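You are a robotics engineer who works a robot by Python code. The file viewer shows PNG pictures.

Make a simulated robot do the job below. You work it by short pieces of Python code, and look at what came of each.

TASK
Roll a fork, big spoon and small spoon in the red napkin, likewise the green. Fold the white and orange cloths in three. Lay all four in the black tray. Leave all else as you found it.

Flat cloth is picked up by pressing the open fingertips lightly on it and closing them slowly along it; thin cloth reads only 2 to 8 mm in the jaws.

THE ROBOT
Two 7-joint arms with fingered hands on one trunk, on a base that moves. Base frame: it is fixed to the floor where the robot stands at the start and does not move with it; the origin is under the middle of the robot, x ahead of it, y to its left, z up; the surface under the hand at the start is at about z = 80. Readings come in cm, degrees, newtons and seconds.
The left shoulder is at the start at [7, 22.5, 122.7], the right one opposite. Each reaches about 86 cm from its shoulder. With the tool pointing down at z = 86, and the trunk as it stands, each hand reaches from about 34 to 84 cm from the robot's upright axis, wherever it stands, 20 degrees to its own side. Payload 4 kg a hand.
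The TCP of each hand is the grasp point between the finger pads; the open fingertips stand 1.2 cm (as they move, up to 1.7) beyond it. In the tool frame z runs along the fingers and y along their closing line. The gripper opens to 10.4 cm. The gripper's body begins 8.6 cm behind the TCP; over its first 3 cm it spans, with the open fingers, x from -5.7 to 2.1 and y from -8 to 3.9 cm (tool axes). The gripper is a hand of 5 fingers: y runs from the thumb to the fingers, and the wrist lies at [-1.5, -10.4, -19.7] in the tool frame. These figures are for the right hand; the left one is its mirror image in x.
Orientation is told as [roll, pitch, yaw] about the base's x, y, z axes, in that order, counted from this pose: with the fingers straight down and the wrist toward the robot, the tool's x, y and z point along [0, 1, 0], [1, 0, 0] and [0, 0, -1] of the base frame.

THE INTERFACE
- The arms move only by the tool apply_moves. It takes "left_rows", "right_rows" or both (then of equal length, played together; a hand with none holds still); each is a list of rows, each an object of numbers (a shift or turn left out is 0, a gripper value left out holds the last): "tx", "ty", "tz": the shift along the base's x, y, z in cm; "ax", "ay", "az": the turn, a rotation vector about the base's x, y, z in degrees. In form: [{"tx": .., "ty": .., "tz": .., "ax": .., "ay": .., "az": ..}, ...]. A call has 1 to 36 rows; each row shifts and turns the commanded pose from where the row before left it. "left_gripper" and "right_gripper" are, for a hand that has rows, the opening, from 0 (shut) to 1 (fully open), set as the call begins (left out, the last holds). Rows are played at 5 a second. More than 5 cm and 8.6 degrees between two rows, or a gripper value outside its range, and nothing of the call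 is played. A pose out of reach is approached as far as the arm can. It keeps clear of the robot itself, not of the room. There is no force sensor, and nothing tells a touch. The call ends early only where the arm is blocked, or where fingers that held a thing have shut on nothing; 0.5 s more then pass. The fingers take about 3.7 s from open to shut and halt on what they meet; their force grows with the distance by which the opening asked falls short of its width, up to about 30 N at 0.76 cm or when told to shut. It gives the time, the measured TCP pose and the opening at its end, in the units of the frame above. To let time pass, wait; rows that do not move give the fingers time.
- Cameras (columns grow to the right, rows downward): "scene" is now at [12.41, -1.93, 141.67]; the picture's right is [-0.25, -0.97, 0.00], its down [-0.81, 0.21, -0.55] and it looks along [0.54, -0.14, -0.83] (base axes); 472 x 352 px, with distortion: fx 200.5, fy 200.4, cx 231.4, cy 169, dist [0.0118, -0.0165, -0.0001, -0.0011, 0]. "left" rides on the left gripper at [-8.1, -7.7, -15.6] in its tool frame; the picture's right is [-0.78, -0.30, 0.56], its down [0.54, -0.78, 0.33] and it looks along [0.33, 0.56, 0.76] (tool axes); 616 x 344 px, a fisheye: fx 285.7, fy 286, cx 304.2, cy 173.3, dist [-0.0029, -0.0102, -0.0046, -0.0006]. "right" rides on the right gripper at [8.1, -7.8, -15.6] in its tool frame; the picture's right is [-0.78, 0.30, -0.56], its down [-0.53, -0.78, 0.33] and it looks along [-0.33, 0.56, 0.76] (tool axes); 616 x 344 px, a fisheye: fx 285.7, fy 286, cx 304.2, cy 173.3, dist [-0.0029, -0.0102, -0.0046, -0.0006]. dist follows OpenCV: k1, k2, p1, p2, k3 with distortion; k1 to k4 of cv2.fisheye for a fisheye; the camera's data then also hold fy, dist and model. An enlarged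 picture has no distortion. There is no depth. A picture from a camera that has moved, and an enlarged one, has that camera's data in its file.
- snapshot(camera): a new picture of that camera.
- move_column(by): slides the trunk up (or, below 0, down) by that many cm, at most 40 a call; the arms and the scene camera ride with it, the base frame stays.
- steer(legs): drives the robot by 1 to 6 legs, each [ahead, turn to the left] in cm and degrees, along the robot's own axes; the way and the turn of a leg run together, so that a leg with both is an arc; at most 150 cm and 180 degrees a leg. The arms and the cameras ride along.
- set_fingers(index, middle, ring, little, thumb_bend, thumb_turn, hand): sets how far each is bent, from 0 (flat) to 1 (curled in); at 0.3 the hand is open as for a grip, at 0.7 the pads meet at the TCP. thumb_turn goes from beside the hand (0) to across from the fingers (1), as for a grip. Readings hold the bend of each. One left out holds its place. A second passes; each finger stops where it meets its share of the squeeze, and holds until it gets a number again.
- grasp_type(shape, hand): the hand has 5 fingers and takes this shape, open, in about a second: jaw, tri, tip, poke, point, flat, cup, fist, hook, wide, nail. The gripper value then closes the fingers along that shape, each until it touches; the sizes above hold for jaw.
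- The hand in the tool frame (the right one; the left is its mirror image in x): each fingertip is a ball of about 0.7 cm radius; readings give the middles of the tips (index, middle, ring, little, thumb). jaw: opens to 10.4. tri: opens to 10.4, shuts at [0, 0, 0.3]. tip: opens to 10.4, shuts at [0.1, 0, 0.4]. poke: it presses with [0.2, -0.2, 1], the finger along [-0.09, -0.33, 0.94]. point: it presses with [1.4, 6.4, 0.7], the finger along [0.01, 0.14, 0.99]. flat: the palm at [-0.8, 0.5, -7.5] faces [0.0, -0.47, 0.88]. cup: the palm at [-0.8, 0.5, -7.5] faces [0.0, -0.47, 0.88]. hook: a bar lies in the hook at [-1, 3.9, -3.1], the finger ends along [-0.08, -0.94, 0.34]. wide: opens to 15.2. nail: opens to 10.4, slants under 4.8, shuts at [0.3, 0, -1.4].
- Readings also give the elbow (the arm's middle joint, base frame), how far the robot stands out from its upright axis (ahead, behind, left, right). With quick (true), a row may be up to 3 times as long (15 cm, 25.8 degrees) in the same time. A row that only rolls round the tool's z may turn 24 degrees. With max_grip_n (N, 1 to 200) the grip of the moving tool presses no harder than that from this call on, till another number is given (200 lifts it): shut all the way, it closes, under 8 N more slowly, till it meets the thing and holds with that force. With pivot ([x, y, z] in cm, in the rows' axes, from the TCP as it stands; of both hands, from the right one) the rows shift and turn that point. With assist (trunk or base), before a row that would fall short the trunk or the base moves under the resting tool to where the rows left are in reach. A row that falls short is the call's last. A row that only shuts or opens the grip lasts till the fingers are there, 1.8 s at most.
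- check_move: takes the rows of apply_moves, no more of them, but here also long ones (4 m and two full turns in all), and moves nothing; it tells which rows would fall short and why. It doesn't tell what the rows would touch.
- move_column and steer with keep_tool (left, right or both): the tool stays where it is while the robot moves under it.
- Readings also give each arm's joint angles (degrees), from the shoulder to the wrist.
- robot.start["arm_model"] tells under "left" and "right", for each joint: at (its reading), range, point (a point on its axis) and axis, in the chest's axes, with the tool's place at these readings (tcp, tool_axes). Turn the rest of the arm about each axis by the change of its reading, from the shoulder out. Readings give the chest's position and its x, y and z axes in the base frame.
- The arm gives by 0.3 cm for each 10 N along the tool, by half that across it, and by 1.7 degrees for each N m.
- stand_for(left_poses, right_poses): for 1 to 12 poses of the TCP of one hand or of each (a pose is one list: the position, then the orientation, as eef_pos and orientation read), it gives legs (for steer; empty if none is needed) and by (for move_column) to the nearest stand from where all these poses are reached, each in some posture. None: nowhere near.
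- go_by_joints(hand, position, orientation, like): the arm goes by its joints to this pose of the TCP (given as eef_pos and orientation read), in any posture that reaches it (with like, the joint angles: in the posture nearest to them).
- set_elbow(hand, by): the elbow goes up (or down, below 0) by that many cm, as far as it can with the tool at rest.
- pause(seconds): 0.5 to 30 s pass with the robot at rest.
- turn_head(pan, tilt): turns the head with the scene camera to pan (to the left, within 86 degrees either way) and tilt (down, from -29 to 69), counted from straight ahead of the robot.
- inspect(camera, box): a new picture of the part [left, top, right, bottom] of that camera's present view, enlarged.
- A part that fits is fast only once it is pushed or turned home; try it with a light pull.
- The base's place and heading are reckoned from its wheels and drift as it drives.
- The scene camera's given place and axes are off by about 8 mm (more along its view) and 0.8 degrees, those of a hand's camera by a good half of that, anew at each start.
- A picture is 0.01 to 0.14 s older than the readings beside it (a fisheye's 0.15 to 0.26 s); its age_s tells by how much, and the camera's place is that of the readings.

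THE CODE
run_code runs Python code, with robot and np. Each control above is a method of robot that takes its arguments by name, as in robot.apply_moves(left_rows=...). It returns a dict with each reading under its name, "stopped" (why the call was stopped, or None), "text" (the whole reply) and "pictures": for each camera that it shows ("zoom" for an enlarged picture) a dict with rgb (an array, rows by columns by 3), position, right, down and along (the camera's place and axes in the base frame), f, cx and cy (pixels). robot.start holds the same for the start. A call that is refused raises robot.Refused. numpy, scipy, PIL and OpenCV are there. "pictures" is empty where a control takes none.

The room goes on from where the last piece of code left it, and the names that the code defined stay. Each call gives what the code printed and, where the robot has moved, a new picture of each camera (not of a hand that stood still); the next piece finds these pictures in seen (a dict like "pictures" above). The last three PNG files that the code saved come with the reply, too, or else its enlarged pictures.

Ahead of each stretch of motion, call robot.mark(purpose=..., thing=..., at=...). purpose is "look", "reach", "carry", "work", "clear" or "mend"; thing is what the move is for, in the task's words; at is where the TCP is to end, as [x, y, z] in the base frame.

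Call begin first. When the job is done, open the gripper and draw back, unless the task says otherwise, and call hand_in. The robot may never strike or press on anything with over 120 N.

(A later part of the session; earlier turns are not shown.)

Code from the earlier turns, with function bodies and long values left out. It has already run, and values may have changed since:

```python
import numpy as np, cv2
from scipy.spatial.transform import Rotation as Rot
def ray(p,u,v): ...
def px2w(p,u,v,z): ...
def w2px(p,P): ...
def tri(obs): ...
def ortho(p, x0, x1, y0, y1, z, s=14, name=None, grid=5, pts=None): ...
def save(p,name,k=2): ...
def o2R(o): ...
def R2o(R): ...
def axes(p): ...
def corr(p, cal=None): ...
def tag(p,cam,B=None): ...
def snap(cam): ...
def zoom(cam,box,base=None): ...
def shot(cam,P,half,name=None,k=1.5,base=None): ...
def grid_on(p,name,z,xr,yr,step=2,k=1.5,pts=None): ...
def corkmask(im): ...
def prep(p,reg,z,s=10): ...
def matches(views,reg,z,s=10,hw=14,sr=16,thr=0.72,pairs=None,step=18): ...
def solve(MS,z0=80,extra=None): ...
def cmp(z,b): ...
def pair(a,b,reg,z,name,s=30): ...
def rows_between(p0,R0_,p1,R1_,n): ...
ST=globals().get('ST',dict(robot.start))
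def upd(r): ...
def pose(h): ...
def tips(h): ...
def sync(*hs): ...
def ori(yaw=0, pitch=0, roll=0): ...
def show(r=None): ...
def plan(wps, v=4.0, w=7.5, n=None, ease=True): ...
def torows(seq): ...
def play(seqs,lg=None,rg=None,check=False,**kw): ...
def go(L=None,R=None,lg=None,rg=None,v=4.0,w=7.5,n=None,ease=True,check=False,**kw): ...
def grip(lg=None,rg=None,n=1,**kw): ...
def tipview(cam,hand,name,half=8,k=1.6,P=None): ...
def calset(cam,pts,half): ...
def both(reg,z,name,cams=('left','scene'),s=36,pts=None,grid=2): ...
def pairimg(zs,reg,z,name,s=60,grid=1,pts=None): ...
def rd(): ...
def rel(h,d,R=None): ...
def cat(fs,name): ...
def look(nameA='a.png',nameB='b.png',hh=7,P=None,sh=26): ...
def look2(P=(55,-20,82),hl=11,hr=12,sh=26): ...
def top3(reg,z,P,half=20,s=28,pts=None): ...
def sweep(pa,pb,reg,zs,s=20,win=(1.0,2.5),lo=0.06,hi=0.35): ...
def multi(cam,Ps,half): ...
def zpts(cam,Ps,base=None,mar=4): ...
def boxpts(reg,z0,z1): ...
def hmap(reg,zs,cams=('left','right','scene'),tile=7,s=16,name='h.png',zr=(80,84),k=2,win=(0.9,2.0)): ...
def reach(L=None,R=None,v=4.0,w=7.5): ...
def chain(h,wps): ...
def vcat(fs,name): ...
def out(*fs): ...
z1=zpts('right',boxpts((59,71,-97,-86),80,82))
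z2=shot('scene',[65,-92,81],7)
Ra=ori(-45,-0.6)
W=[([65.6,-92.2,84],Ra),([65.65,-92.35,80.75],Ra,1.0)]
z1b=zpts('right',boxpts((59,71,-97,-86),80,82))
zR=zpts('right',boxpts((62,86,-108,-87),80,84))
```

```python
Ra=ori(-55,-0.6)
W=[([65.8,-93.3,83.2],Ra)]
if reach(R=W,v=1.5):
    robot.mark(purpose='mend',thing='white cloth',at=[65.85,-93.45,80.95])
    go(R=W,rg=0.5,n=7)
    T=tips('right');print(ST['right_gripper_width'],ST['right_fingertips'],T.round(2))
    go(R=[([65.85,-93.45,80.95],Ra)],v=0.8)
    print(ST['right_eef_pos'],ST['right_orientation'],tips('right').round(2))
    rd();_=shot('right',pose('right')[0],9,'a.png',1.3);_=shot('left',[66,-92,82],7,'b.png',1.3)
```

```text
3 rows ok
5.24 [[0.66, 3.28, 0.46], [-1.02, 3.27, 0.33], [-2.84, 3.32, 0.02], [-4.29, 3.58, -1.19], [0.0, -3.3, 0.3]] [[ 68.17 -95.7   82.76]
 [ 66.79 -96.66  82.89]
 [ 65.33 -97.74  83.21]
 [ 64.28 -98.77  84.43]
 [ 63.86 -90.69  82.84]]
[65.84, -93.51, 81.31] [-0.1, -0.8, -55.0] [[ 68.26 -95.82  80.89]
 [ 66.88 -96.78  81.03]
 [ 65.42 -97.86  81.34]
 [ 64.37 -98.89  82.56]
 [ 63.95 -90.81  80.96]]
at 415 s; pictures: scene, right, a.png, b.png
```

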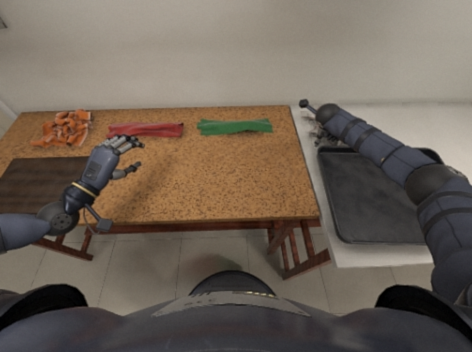

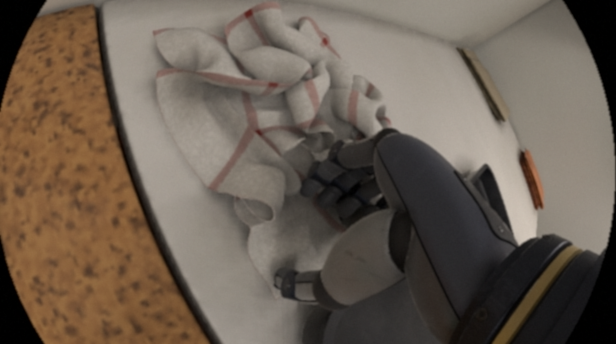

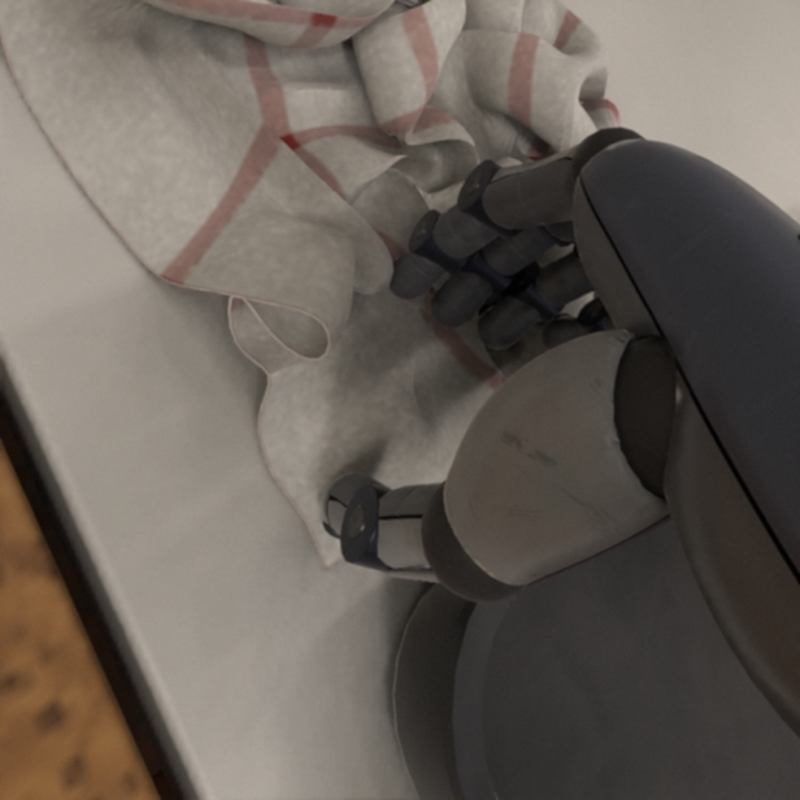

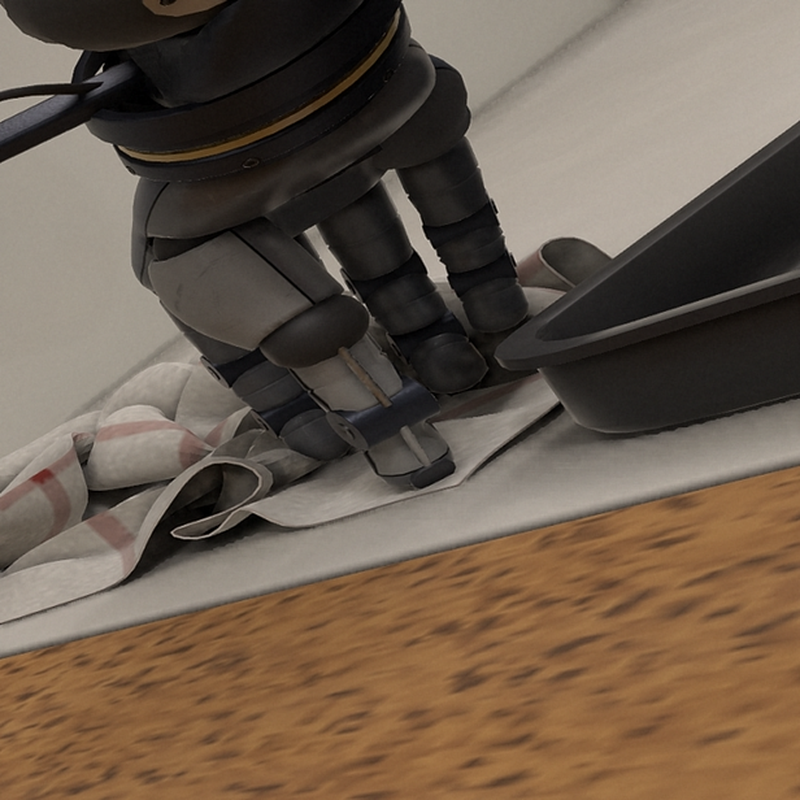

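```python
for i in range(4):
    grip(rg=0,max_grip_n=7)
    f=ST['right_fingertips'];print(ST['t'],ST['right_gripper_width'],ST['right_eef_pos'],f[0],f[1],f[4])
    if i and abs(ST['right_gripper_width']-w0)<0.1: break
    w0=ST['right_gripper_width']
rd();_=shot('right',pose('right')[0],9,'a.png',1.3);_=shot('left',[66,-92,82],7,'b.png',1.3)
```

```text
417.7 0.0 [65.87, -93.5, 81.35] [0.72, 0.31, 0.4] [-1.13, 0.11, 0.41] [0.04, -1.12, 0.46]
418.2 0.0 [65.86, -93.5, 81.33] [0.72, 0.31, 0.4] [-1.06, 0.23, 0.39] [0.04, -1.12, 0.46]
at 418 s; pictures: scene, right, a.png, b.png
```

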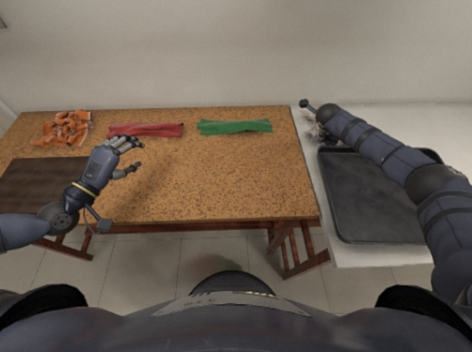

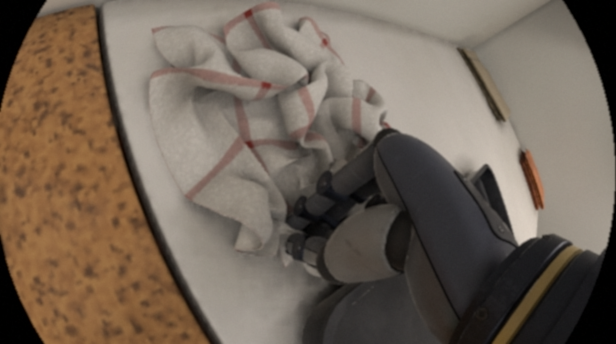

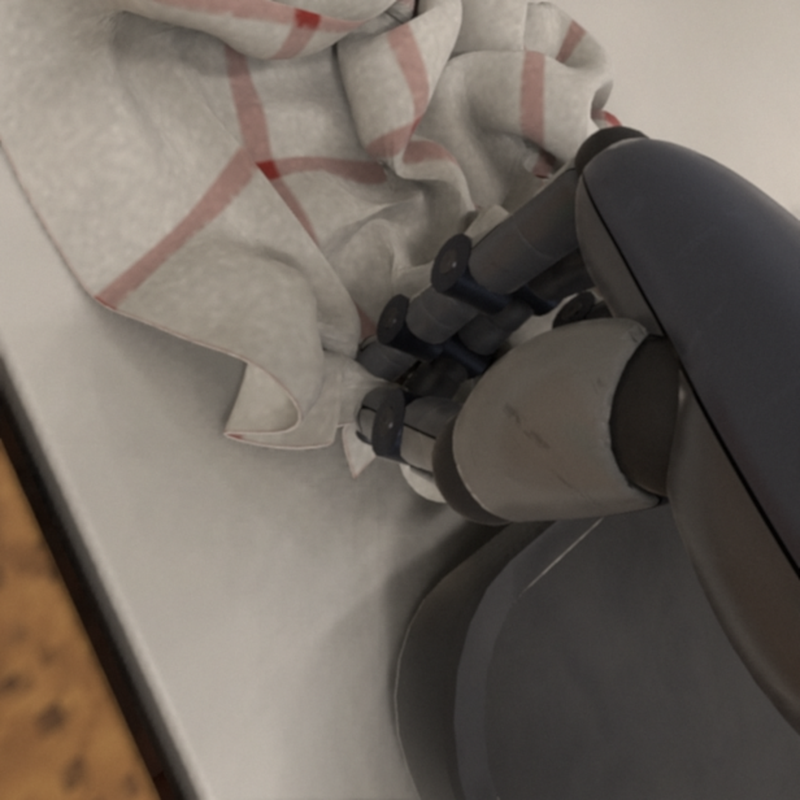

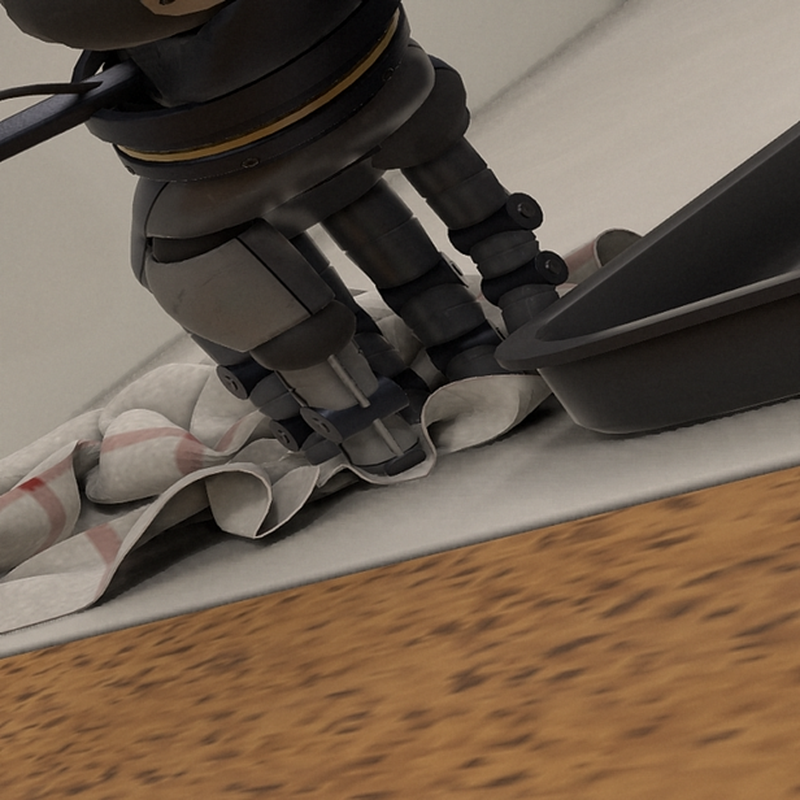

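```python
W=[([65.7,-93.2,87],ori(-50,-3),2.5),([62.5,-88,101],ori(-25,-22)),([57,-77,118],ori(10,-50)),([52,-64,129],ori(35,-68))]
if reach(R=W,v=3.5):
    robot.mark(purpose='carry',thing='white cloth',at=[52,-64,129])
    go(R=W,v=3.5,max_grip_n=14)
    upd(robot.pause(seconds=1.0));show()
    zs_=shot('scene',[52,-64,105],30,'a.png',2.0);zl=shot('left',[52,-64,103],26,'b.png',1.5)
```

```text
19 rows ok
left [49.93, -30.05, 98.06] [-0.2, -54.8, -29.6] w 4.18 err [-0.07 -0.05  0.06] elbow [15.0, 1.8, 118.5] q [15.6, 85.4, -61.7, 125.8, -87.0, -41.0, 148.9]
right [51.94, -64.05, 129.0] [-0.1, -68.2, 34.9] w 0.0 err [-0.06 -0.05 -0.  ] elbow [22.0, -104.6, 116.7] q [67.0, 60.4, -54.5, 136.1, 3.8, -32.5, 79.2]
t 423.8 base [1.8, -52.46, -4.0] chest z 122.5
at 426 s; pictures: scene, right, a.png, b.png
```

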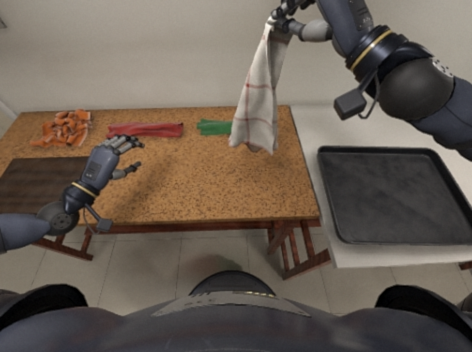

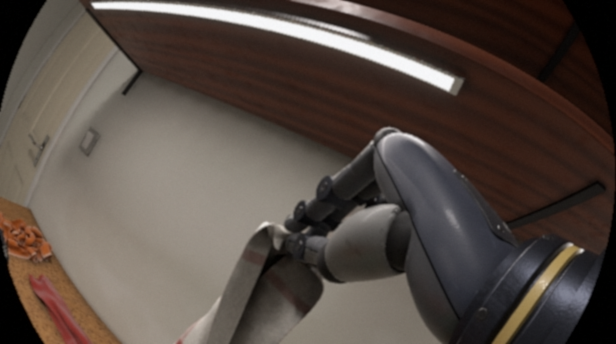

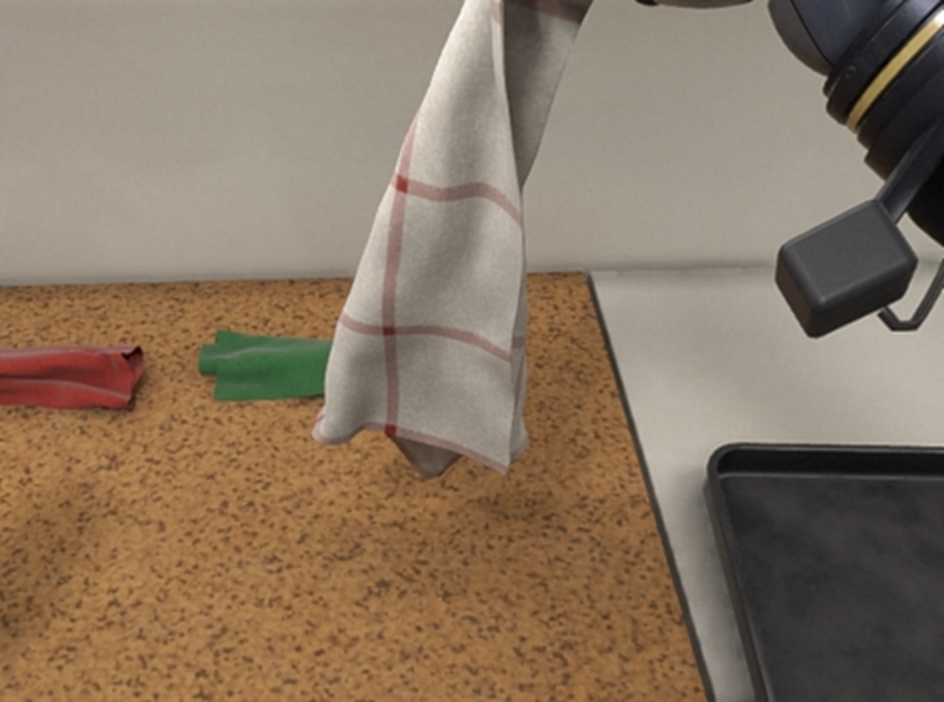

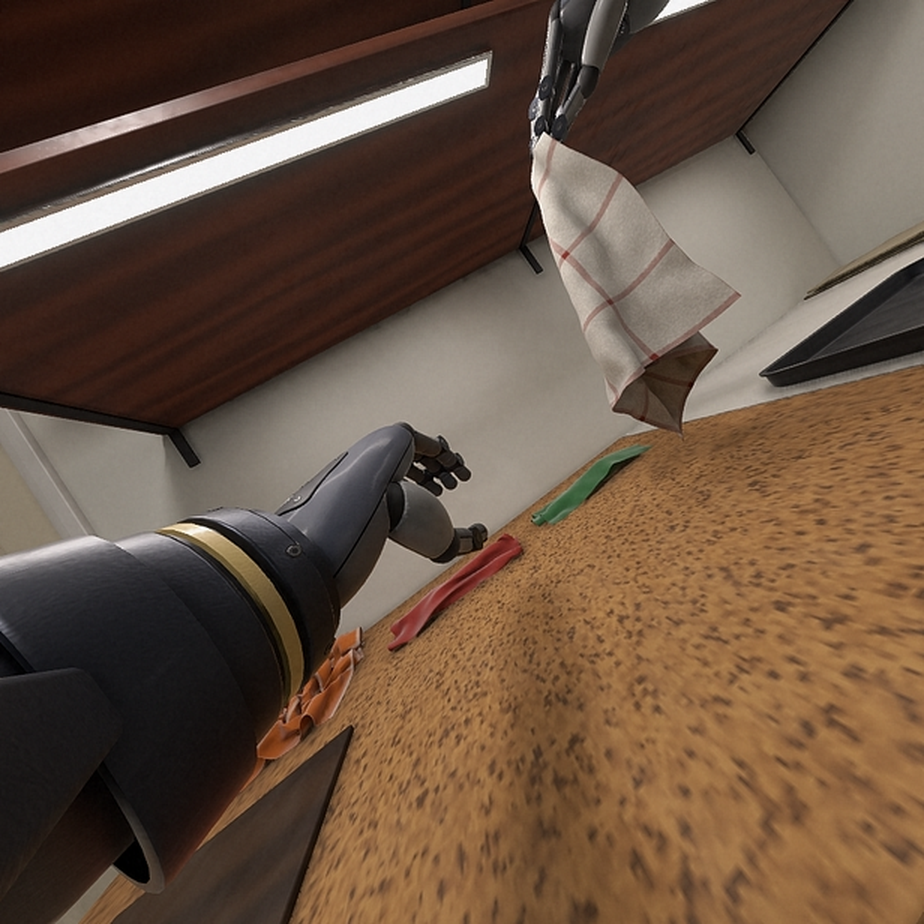

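```python
pr={'corner':((508,470),(742,294)),'x1':((391,432),(654,358)),'x2':((388,330),(609,302)),'x3':((402,184),(566,256)),'e1':((512,358),(672,238)),'e2':((521,222),(622,178)),'low':((430,478),(683,436))}
Q={}
for k,(a,b) in pr.items():
    Q[k],res=tri([(zs_,a[0]/2,a[1]/2),(zl,b[0]/1.5,b[1]/1.5)]);print(k,Q[k].round(2),res)
for a,b in(('corner','e1'),('e1','e2'),('corner','x1'),('x1','x2'),('x2','x3')): print(a,b,np.linalg.norm(Q[a]-Q[b]).round(2))
print('to TCP',np.linalg.norm(Q['corner']-pose('right')[0]))
z1=shot('scene',Q['corner']+[0,2,3],9,'l.png',1.5);z2=shot('left',Q['corner']+[0,2,3],9,'r.png',1.15);cat(['l.png','r.png'],'a.png')
z3=shot('right',pose('right')[0]-[0,0,3],8,'b.png',1.2);z4=shot('left',pose('right')[0]-[0,0,3],8,'c.png',1.2);out('a.png','b.png','c.png')
```

```text
corner [ 46.95 -66.33  99.23] [0.28 0.28]
x1 [ 51.69 -59.18  98.43] [0.04 0.04]
x2 [ 51.89 -58.7  107.31] [0.11 0.11]
x3 [ 53.31 -59.27 115.9 ] [0.15 0.15]
e1 [ 47.85 -65.17 108.54] [0.05 0.05]
e2 [ 47.91 -64.26 117.21] [0.14 0.14]
low [ 57.48 -63.6   85.55] [0.03 0.03]
corner e1 9.43
e1 e2 8.71
corner x1 8.61
x1 x2 8.9
x2 x3 8.72
to TCP 30.271876708954256
Traceback (most recent call last):
  File "code140", line 8, in <module>
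    z3=shot('right',pose('right')[0]-[0,0,3],8,'b.png',1.2);z4=shot('left',pose('right')[0]-[0,0,3],8,'c.png',1.2);out('a.png','b.png','c.png')
                                                               ~~~~^^^^^^^^^^^^^^^^^^^^^^^^^^^^^^^^^^^^^^^^^^^^^^^
Refused: -38 is not a number from 0 to 344
at 429 s; pictures: r.png, a.png, b.png
```

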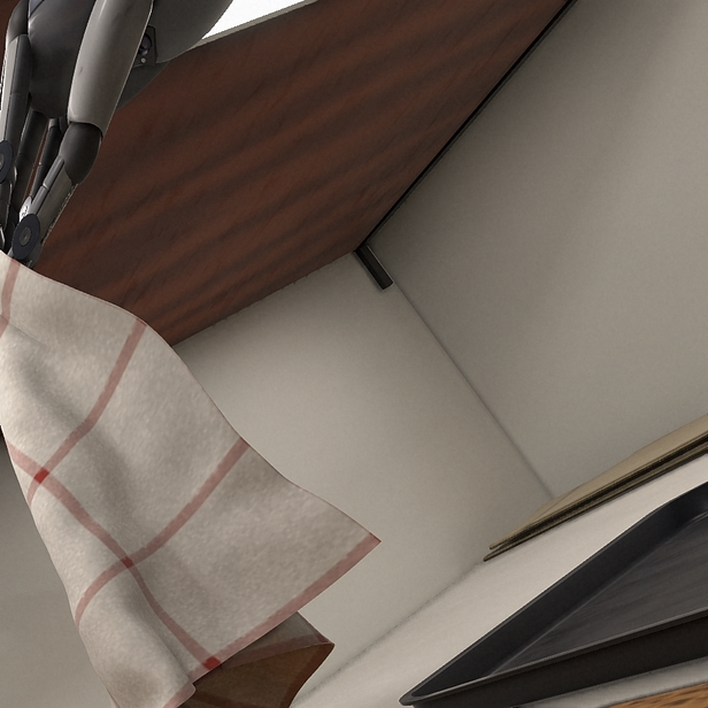

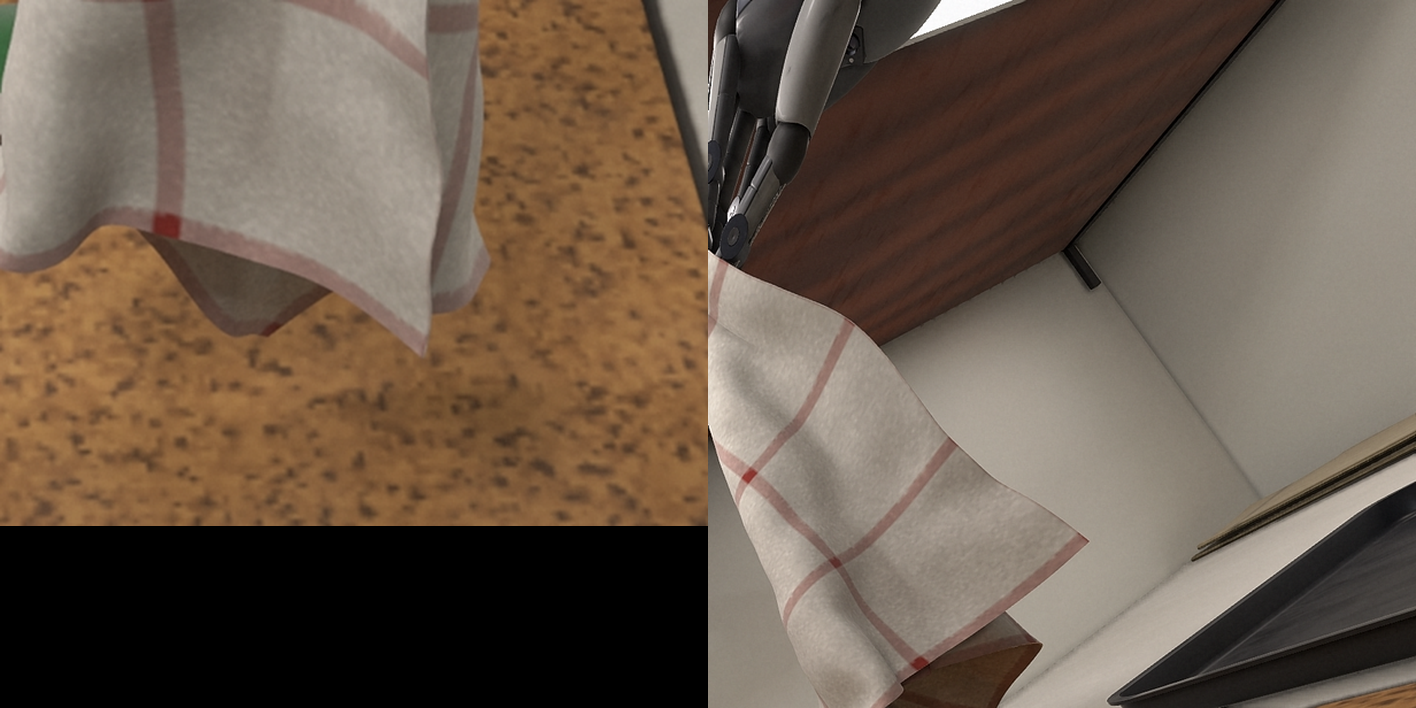

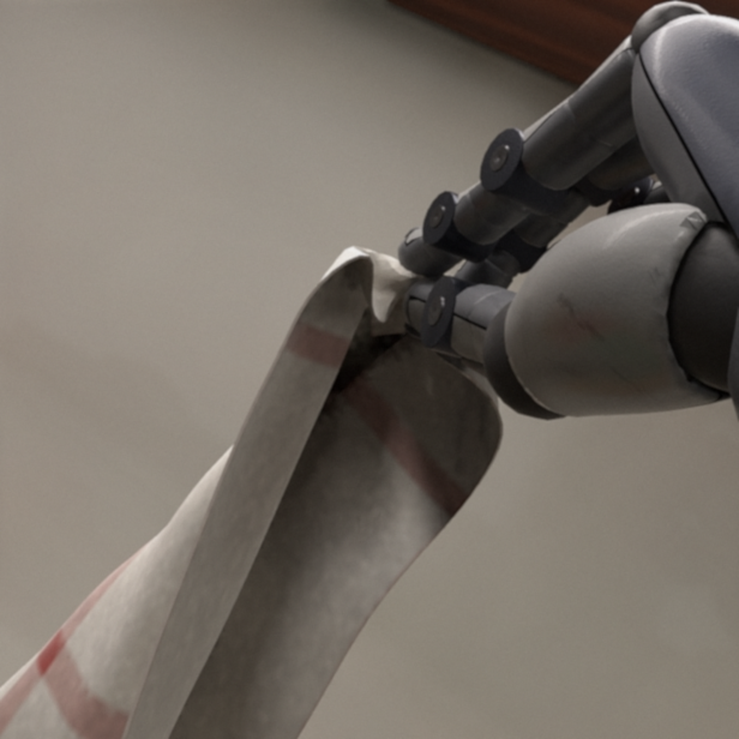

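```python
def shake(phi,el=0,side='left'):
    f=np.radians(phi);e=np.radians(el)
    z=np.array([np.cos(f)*np.cos(e),np.sin(f)*np.cos(e),np.sin(e)]);y=np.array([-np.sin(f),np.cos(f),0])*(1 if side=='left' else -1)
    return np.array([np.cross(y,z),y,z]).T
def rz(a): return Rot.from_euler('z',a,degrees=True).as_matrix()
for pos,ps,th in[([58,-62,125],-25,-55),([58,-62,125],-25,-35),([60,-68,125],-30,-55),([60,-68,125],-30,-35),([60,-68,125],-45,-35),([58,-62,125],-45,-20)]:
    c=np.array(pos)+rz(ps)@[-5.4,1.0,-30]
    Rl=shake(min(ps+5,-25))
    s=plan({'right':[(pos,ori(ps,th))],'left':[(c-Rl[:,2]*6+[0,0,1.5],Rl)]},4,8)
    t=robot.check_move(left_rows=torows(s['left']),right_rows=torows(s['right']))['text']
    print(pos,ps,th,c.round(1),t.split('left fingertips')[0][:330])
```

```text
[58, -62, 125] -25 -55 [ 53.5 -58.8  95. ] every row is in reach

[58, -62, 125] -25 -35 [ 53.5 -58.8  95. ] every row is in reach

[60, -68, 125] -30 -55 [ 55.8 -64.4  95. ] every row is in reach

[60, -68, 125] -30 -35 [ 55.8 -64.4  95. ] every row is in reach

[60, -68, 125] -45 -35 [ 56.9 -63.5  95. ] every row is in reach

[58, -62, 125] -45 -20 [ 54.9 -57.5  95. ] every row is in reach
at 429 s; pictures: scene
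```

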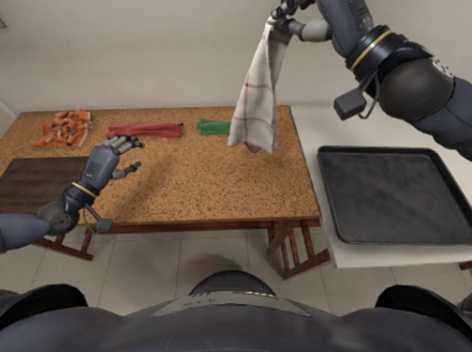

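```python
pos=np.array([58,-65,124.5]);ps=-42
c=pos+rz(ps)@[-5.4,1.0,-30];Rl=shake(-28)
Lw=[(c-Rl[:,2]*9+[0,0,1.5],Rl)];Rw=[(pos,ori(ps,-42))]
if reach(Lw,Rw,3,6):
    robot.mark(purpose='reach',thing='white cloth',at=list(c.round(1)))
    go(L=Lw,R=Rw,lg=0.45,v=3,w=6)
    upd(robot.pause(seconds=1.5));show()
    zs_=shot('scene',c+[1,0,4],14,'a.png',1.7);zl=shot('left',c+[0,0,2],11,'b.png',1.3)
```

```text
17 rows ok
left [46.58, -56.44, 96.14] [-90.1, 0.0, 62.1] w 4.61 err [-0.13 -0.02  0.14] elbow [15.2, -27.1, 90.0] q [6.4, 10.0, -67.3, 109.2, -78.5, -82.8, 167.8]
right [58.05, -65.04, 124.55] [0.1, -42.0, -41.8] w 0.0 err [ 0.05 -0.04  0.05] elbow [34.3, -81.2, 140.7] q [124.8, 9.7, -108.8, 104.3, 53.8, -115.2, 116.0]
t 435.1 base [1.8, -52.46, -4.0] chest z 122.5
at 435 s; pictures: scene, right, left, a.png, b.png
```

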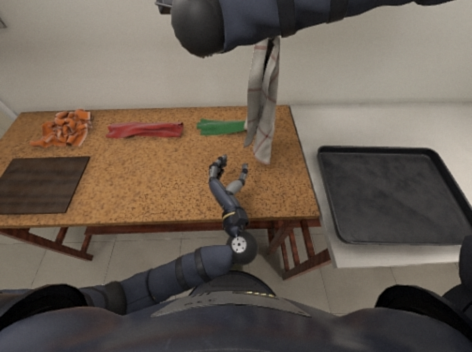

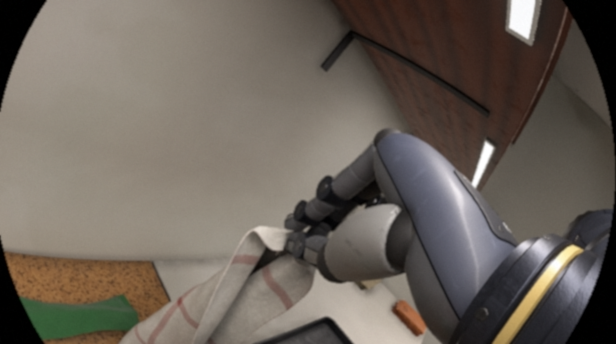

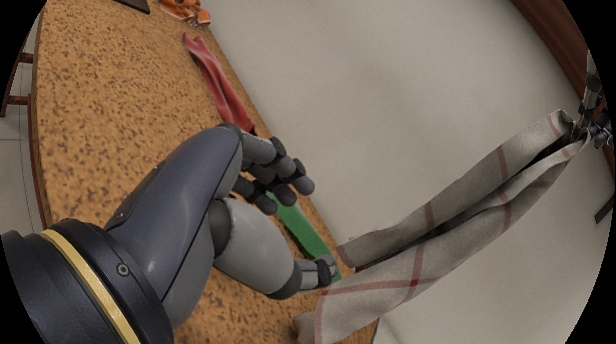

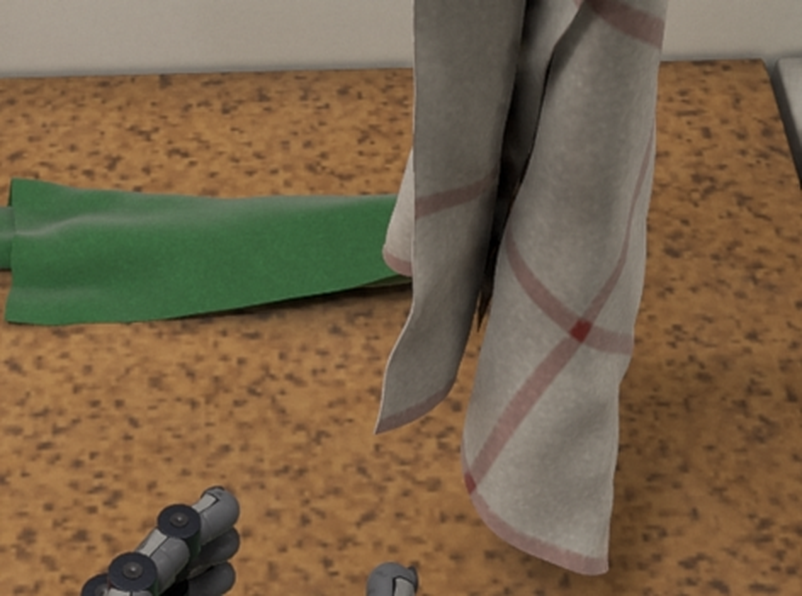

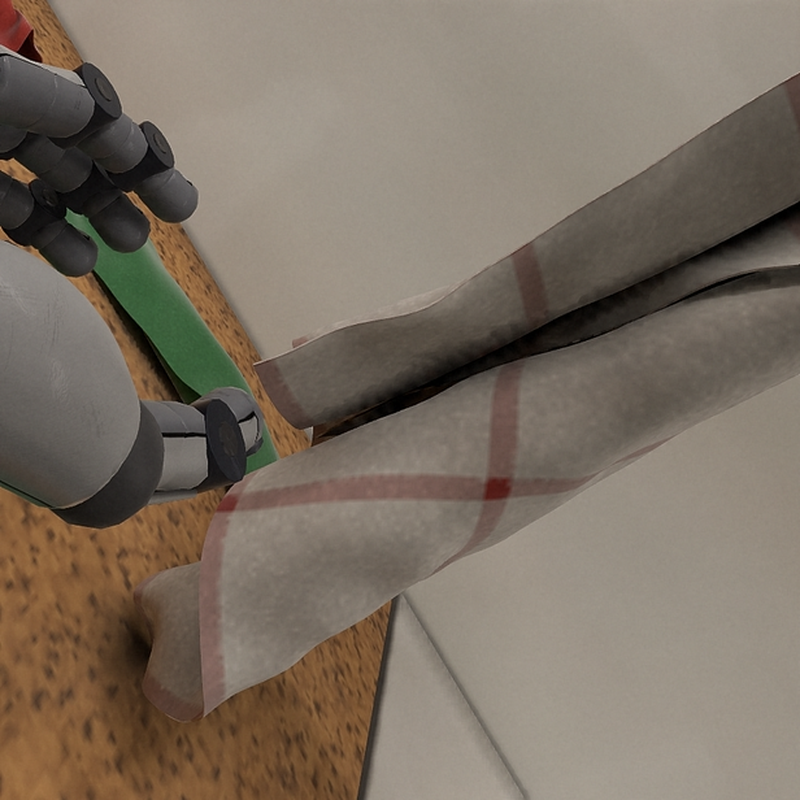

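```python
pr={'corner':((376,433),(254,366)),'e1':((416,208),(522,248)),'xo':((580,329),(497,489)),'bo':((470,484),(228,503))}
for k,(a,b) in pr.items():
    Q[k],res=tri([(zs_,a[0]/1.7,a[1]/1.7),(zl,b[0]/1.3,b[1]/1.3)]);print(k,Q[k].round(2),res)
# bottom edge next to the corner, assumed near the corner's height
for uv in((415,421),(445,400),(455,380)): print(px2w(zs_,uv[0]/1.7,uv[1]/1.7,Q['corner'][2]).round(2),px2w(zs_,uv[0]/1.7,uv[1]/1.7,Q['corner'][2]-0.7).round(2))
for uv in((280,400),(305,428)): print(px2w(zl,uv[0]/1.3,uv[1]/1.3,Q['corner'][2]).round(2),px2w(zl,uv[0]/1.3,uv[1]/1.3,Q['corner'][2]-0.7).round(2))
print(tips('left').round(2))
```

```text
corner [ 53.42 -59.71  94.11] [0.01 0.01]
e1 [ 54.9  -60.74 103.41] [0.01 0.01]
xo [ 53.52 -66.45  98.84] [0.05 0.05]
bo [ 53.73 -63.46  90.4 ] [0. 0.]
[ 53.87 -61.16  94.11] [ 54.46 -61.27  93.41]
[ 54.78 -62.35  94.11] [ 55.37 -62.48  93.41]
[ 55.7  -62.84  94.11] [ 56.31 -62.97  93.41]
[ 53.81 -61.19  94.11] [ 55.56 -61.56  93.41]
[ 54.43 -62.55  94.11] [ 56.22 -63.01  93.41]
[[ 48.3  -54.    96.78]
 [ 48.43 -53.9   95.08]
 [ 48.09 -53.73  93.29]
 [ 47.06 -52.89  91.84]
 [ 45.47 -59.28  96.14]]
at 435 s; pictures: none, as the robot has not moved
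```

```python
Rl=shake(-52);G=np.array([54.2,-61.25,96.0])
W=[(G-Rl[:,2]*5,Rl),(G,Rl,1.5)]
if reach(L=W,v=2.5):
    robot.mark(purpose='reach',thing='white cloth',at=list(G))
    go(L=W,lg=0.28,v=2.5)
    rd();print(tips('left').round(2))
    zl=shot('left',G,7,'l.png',1.0);zs_=shot('scene',G,8,'r.png',1.3);cat(['l.png','r.png'],'a.png')
```

```text
8 rows ok
[[ 56.   -60.25  96.71]
 [ 55.95 -60.38  95.03]
 [ 55.92 -60.01  93.39]
 [ 55.12 -58.9   91.79]
 [ 52.46 -62.79  96.11]]
at 437 s; pictures: scene, left, l.png, r.png, a.png
```

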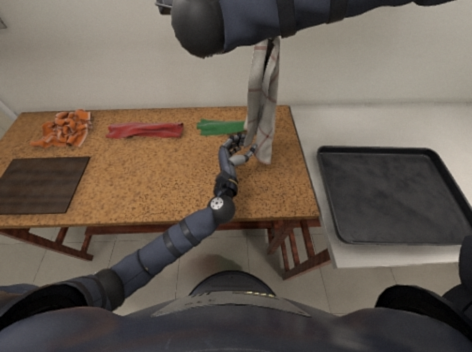

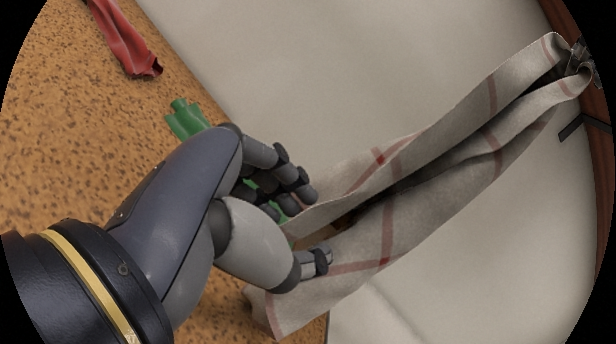

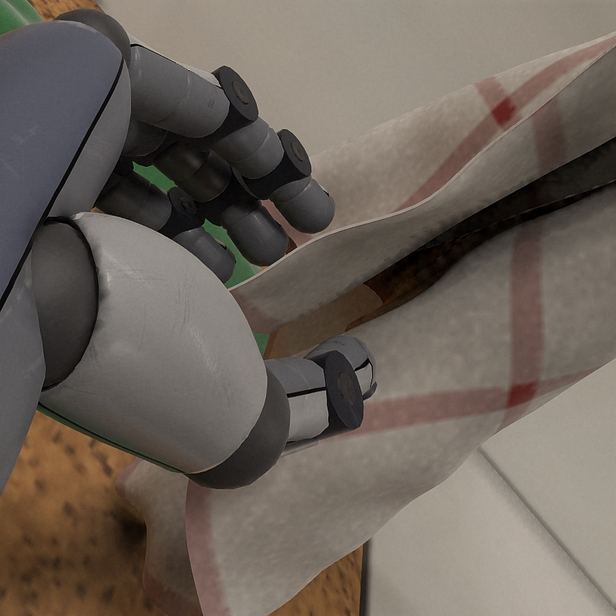

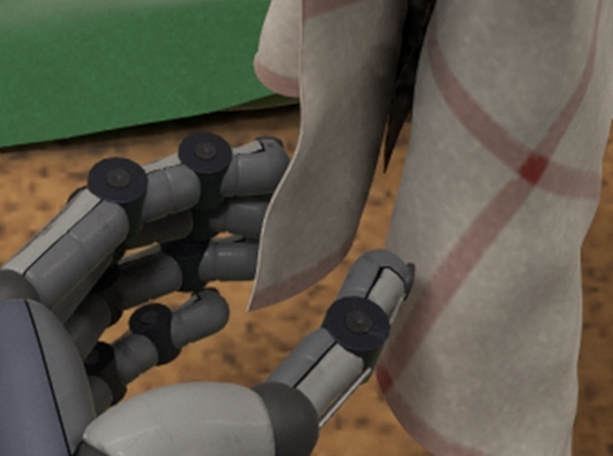

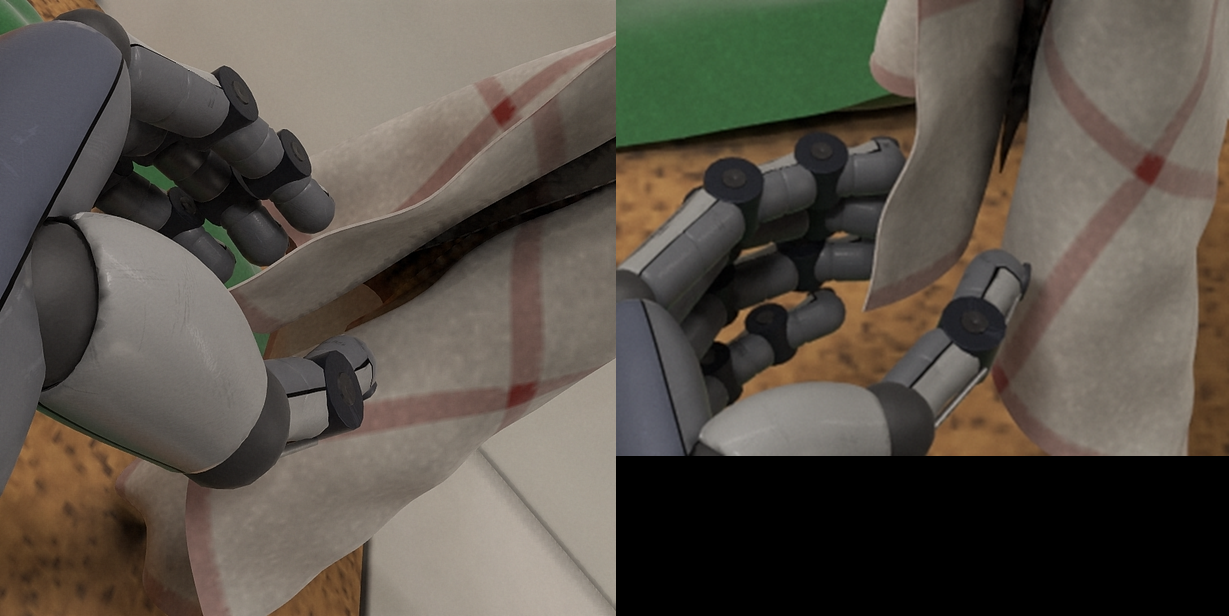

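```python
import inspect as _i
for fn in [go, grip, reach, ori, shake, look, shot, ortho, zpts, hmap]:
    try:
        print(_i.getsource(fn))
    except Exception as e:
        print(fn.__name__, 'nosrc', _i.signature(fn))
show()
look()
```

```text
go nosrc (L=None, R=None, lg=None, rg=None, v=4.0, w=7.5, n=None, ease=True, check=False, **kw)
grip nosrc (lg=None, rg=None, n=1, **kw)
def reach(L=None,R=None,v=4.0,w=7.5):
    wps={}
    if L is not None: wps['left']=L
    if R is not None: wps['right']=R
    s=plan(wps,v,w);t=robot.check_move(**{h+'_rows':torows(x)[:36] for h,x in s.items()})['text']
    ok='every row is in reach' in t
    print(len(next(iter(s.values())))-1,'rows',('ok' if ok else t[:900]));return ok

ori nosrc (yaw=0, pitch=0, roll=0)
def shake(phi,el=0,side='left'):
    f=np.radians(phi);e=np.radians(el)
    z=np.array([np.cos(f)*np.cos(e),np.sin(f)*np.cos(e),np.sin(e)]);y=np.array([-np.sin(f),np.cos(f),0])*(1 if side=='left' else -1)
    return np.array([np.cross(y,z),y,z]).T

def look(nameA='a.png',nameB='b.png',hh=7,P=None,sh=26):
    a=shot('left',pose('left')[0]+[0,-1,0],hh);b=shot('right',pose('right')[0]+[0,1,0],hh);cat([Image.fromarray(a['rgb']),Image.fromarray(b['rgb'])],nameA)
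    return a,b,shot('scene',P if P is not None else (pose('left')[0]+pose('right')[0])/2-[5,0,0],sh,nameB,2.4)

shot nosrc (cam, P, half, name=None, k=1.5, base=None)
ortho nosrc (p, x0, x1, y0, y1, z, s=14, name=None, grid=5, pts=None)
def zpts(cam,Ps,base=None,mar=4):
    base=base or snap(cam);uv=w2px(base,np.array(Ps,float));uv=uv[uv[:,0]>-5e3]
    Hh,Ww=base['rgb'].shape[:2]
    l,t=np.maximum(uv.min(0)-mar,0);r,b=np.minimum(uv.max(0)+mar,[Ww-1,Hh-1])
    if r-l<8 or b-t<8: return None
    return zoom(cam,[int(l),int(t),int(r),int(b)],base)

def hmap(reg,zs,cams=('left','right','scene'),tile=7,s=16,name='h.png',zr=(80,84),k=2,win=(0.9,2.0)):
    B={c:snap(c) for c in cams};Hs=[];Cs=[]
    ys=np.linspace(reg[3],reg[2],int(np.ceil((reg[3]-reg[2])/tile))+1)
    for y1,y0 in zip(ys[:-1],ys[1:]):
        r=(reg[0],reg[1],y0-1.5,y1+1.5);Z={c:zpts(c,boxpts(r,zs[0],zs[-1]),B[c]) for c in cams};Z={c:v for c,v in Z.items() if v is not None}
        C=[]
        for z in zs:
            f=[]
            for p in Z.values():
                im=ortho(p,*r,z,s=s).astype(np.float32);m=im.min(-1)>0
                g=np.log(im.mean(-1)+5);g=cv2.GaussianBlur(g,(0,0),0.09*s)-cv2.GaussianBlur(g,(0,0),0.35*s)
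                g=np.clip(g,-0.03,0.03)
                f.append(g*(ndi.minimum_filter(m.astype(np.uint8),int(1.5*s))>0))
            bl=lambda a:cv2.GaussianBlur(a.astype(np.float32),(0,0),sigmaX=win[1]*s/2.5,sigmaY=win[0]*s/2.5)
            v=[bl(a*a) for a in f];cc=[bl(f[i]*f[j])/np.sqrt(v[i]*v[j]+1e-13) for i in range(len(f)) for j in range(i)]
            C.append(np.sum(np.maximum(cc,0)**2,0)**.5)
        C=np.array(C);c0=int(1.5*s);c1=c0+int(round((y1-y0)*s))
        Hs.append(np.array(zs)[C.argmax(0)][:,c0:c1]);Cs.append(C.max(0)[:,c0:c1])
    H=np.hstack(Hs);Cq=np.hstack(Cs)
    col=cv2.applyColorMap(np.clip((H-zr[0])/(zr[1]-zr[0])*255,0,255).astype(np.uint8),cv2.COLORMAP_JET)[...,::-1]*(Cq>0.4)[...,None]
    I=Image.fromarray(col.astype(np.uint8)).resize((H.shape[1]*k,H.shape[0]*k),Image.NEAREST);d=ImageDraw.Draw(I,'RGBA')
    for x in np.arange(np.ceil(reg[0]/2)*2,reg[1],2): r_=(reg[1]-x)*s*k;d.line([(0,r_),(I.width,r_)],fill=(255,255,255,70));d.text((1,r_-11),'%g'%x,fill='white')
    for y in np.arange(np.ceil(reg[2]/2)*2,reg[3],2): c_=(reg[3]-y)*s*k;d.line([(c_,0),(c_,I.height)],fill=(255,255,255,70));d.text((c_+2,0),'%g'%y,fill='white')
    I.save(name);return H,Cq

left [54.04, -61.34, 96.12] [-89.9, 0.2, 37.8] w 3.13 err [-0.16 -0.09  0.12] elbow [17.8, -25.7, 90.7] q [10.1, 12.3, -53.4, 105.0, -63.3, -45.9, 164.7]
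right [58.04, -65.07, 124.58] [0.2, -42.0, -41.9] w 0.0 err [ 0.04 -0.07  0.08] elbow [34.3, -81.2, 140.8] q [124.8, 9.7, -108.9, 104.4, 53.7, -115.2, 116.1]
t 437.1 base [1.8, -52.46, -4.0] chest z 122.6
at 437 s; pictures: a.png, b.png
```

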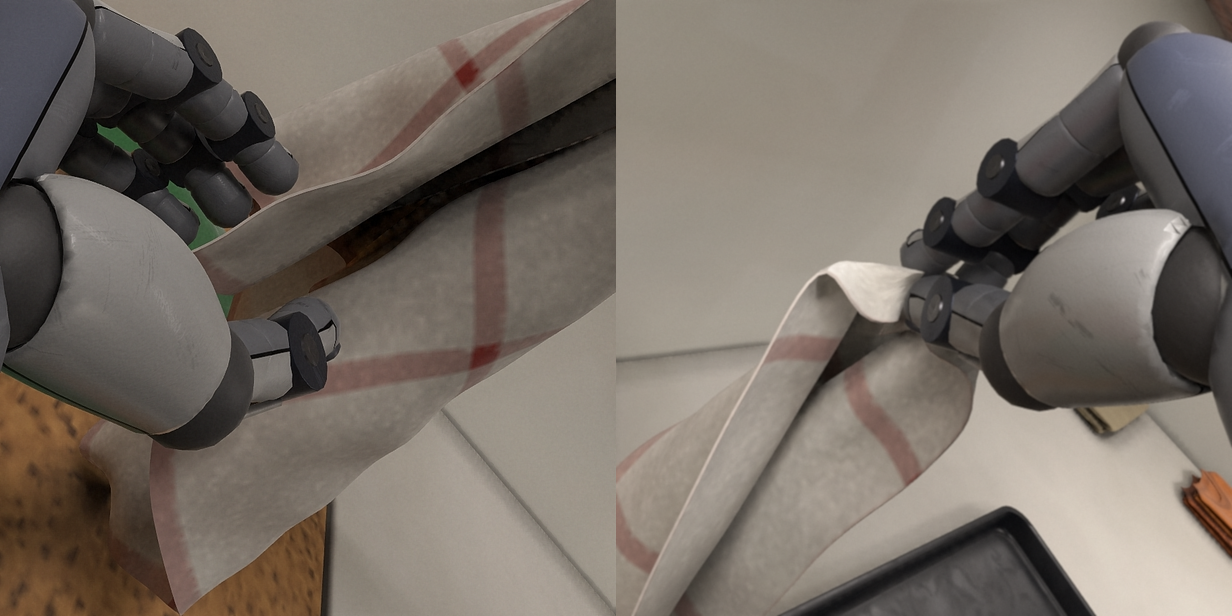

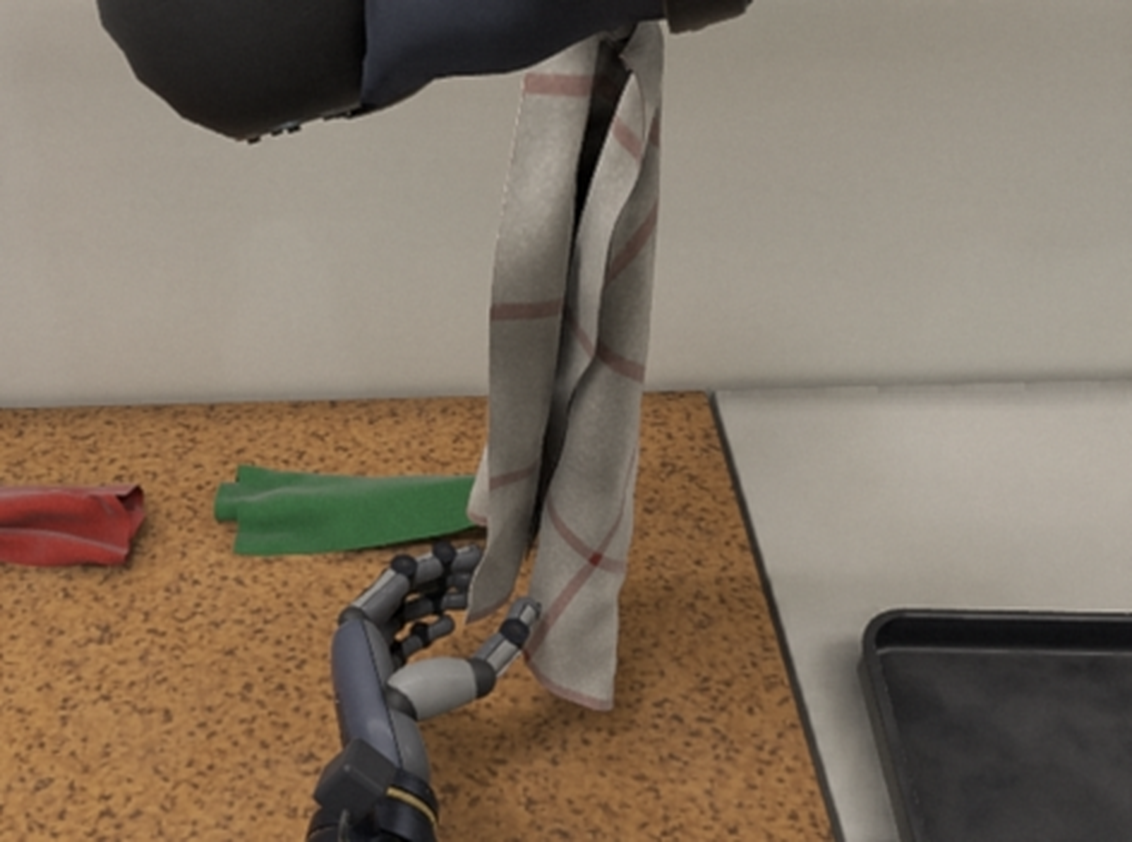

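```python
robot.mark(purpose="reach",thing="white cloth",at=[54.2,-61.25,96.0])
grip(lg=0,max_grip_n=14)
rd()
show()
print(ST['left_fingertips'])
print(tips('left'))
look(P=np.array([55,-62,102.]))
```

```text
left [54.04, -61.29, 96.13] [-89.9, 0.2, 37.9] w 0.0 err [-0.16 -0.04  0.13] elbow [17.8, -25.7, 90.7] q [10.1, 12.3, -53.4, 105.1, -63.3, -46.0, 164.7]
right [58.05, -65.04, 124.55] [0.2, -42.0, -41.8] w 0.0 err [ 0.05 -0.04  0.05] elbow [34.3, -81.2, 140.8] q [124.8, 9.7, -108.9, 104.4, 53.7, -115.2, 116.1]
t 439.3 base [1.8, -52.46, -4.0] chest z 122.59
[[-0.51, 0.22, 0.33], [1.14, 0.18, 0.56], [2.91, -0.02, 0.08], [4.31, 0.08, -1.23], [0.12, -0.98, 0.39]]
[[ 54.4182612  -61.41486547  96.63865222]
 [ 54.52166851 -61.62219228  94.98840299]
 [ 54.06222553 -61.36764465  93.21995235]
 [ 53.33107021 -60.27358688  91.82190031]
 [ 53.50581211 -62.19983166  96.01274108]]
at 444 s; pictures: scene, left, a.png, b.png
```

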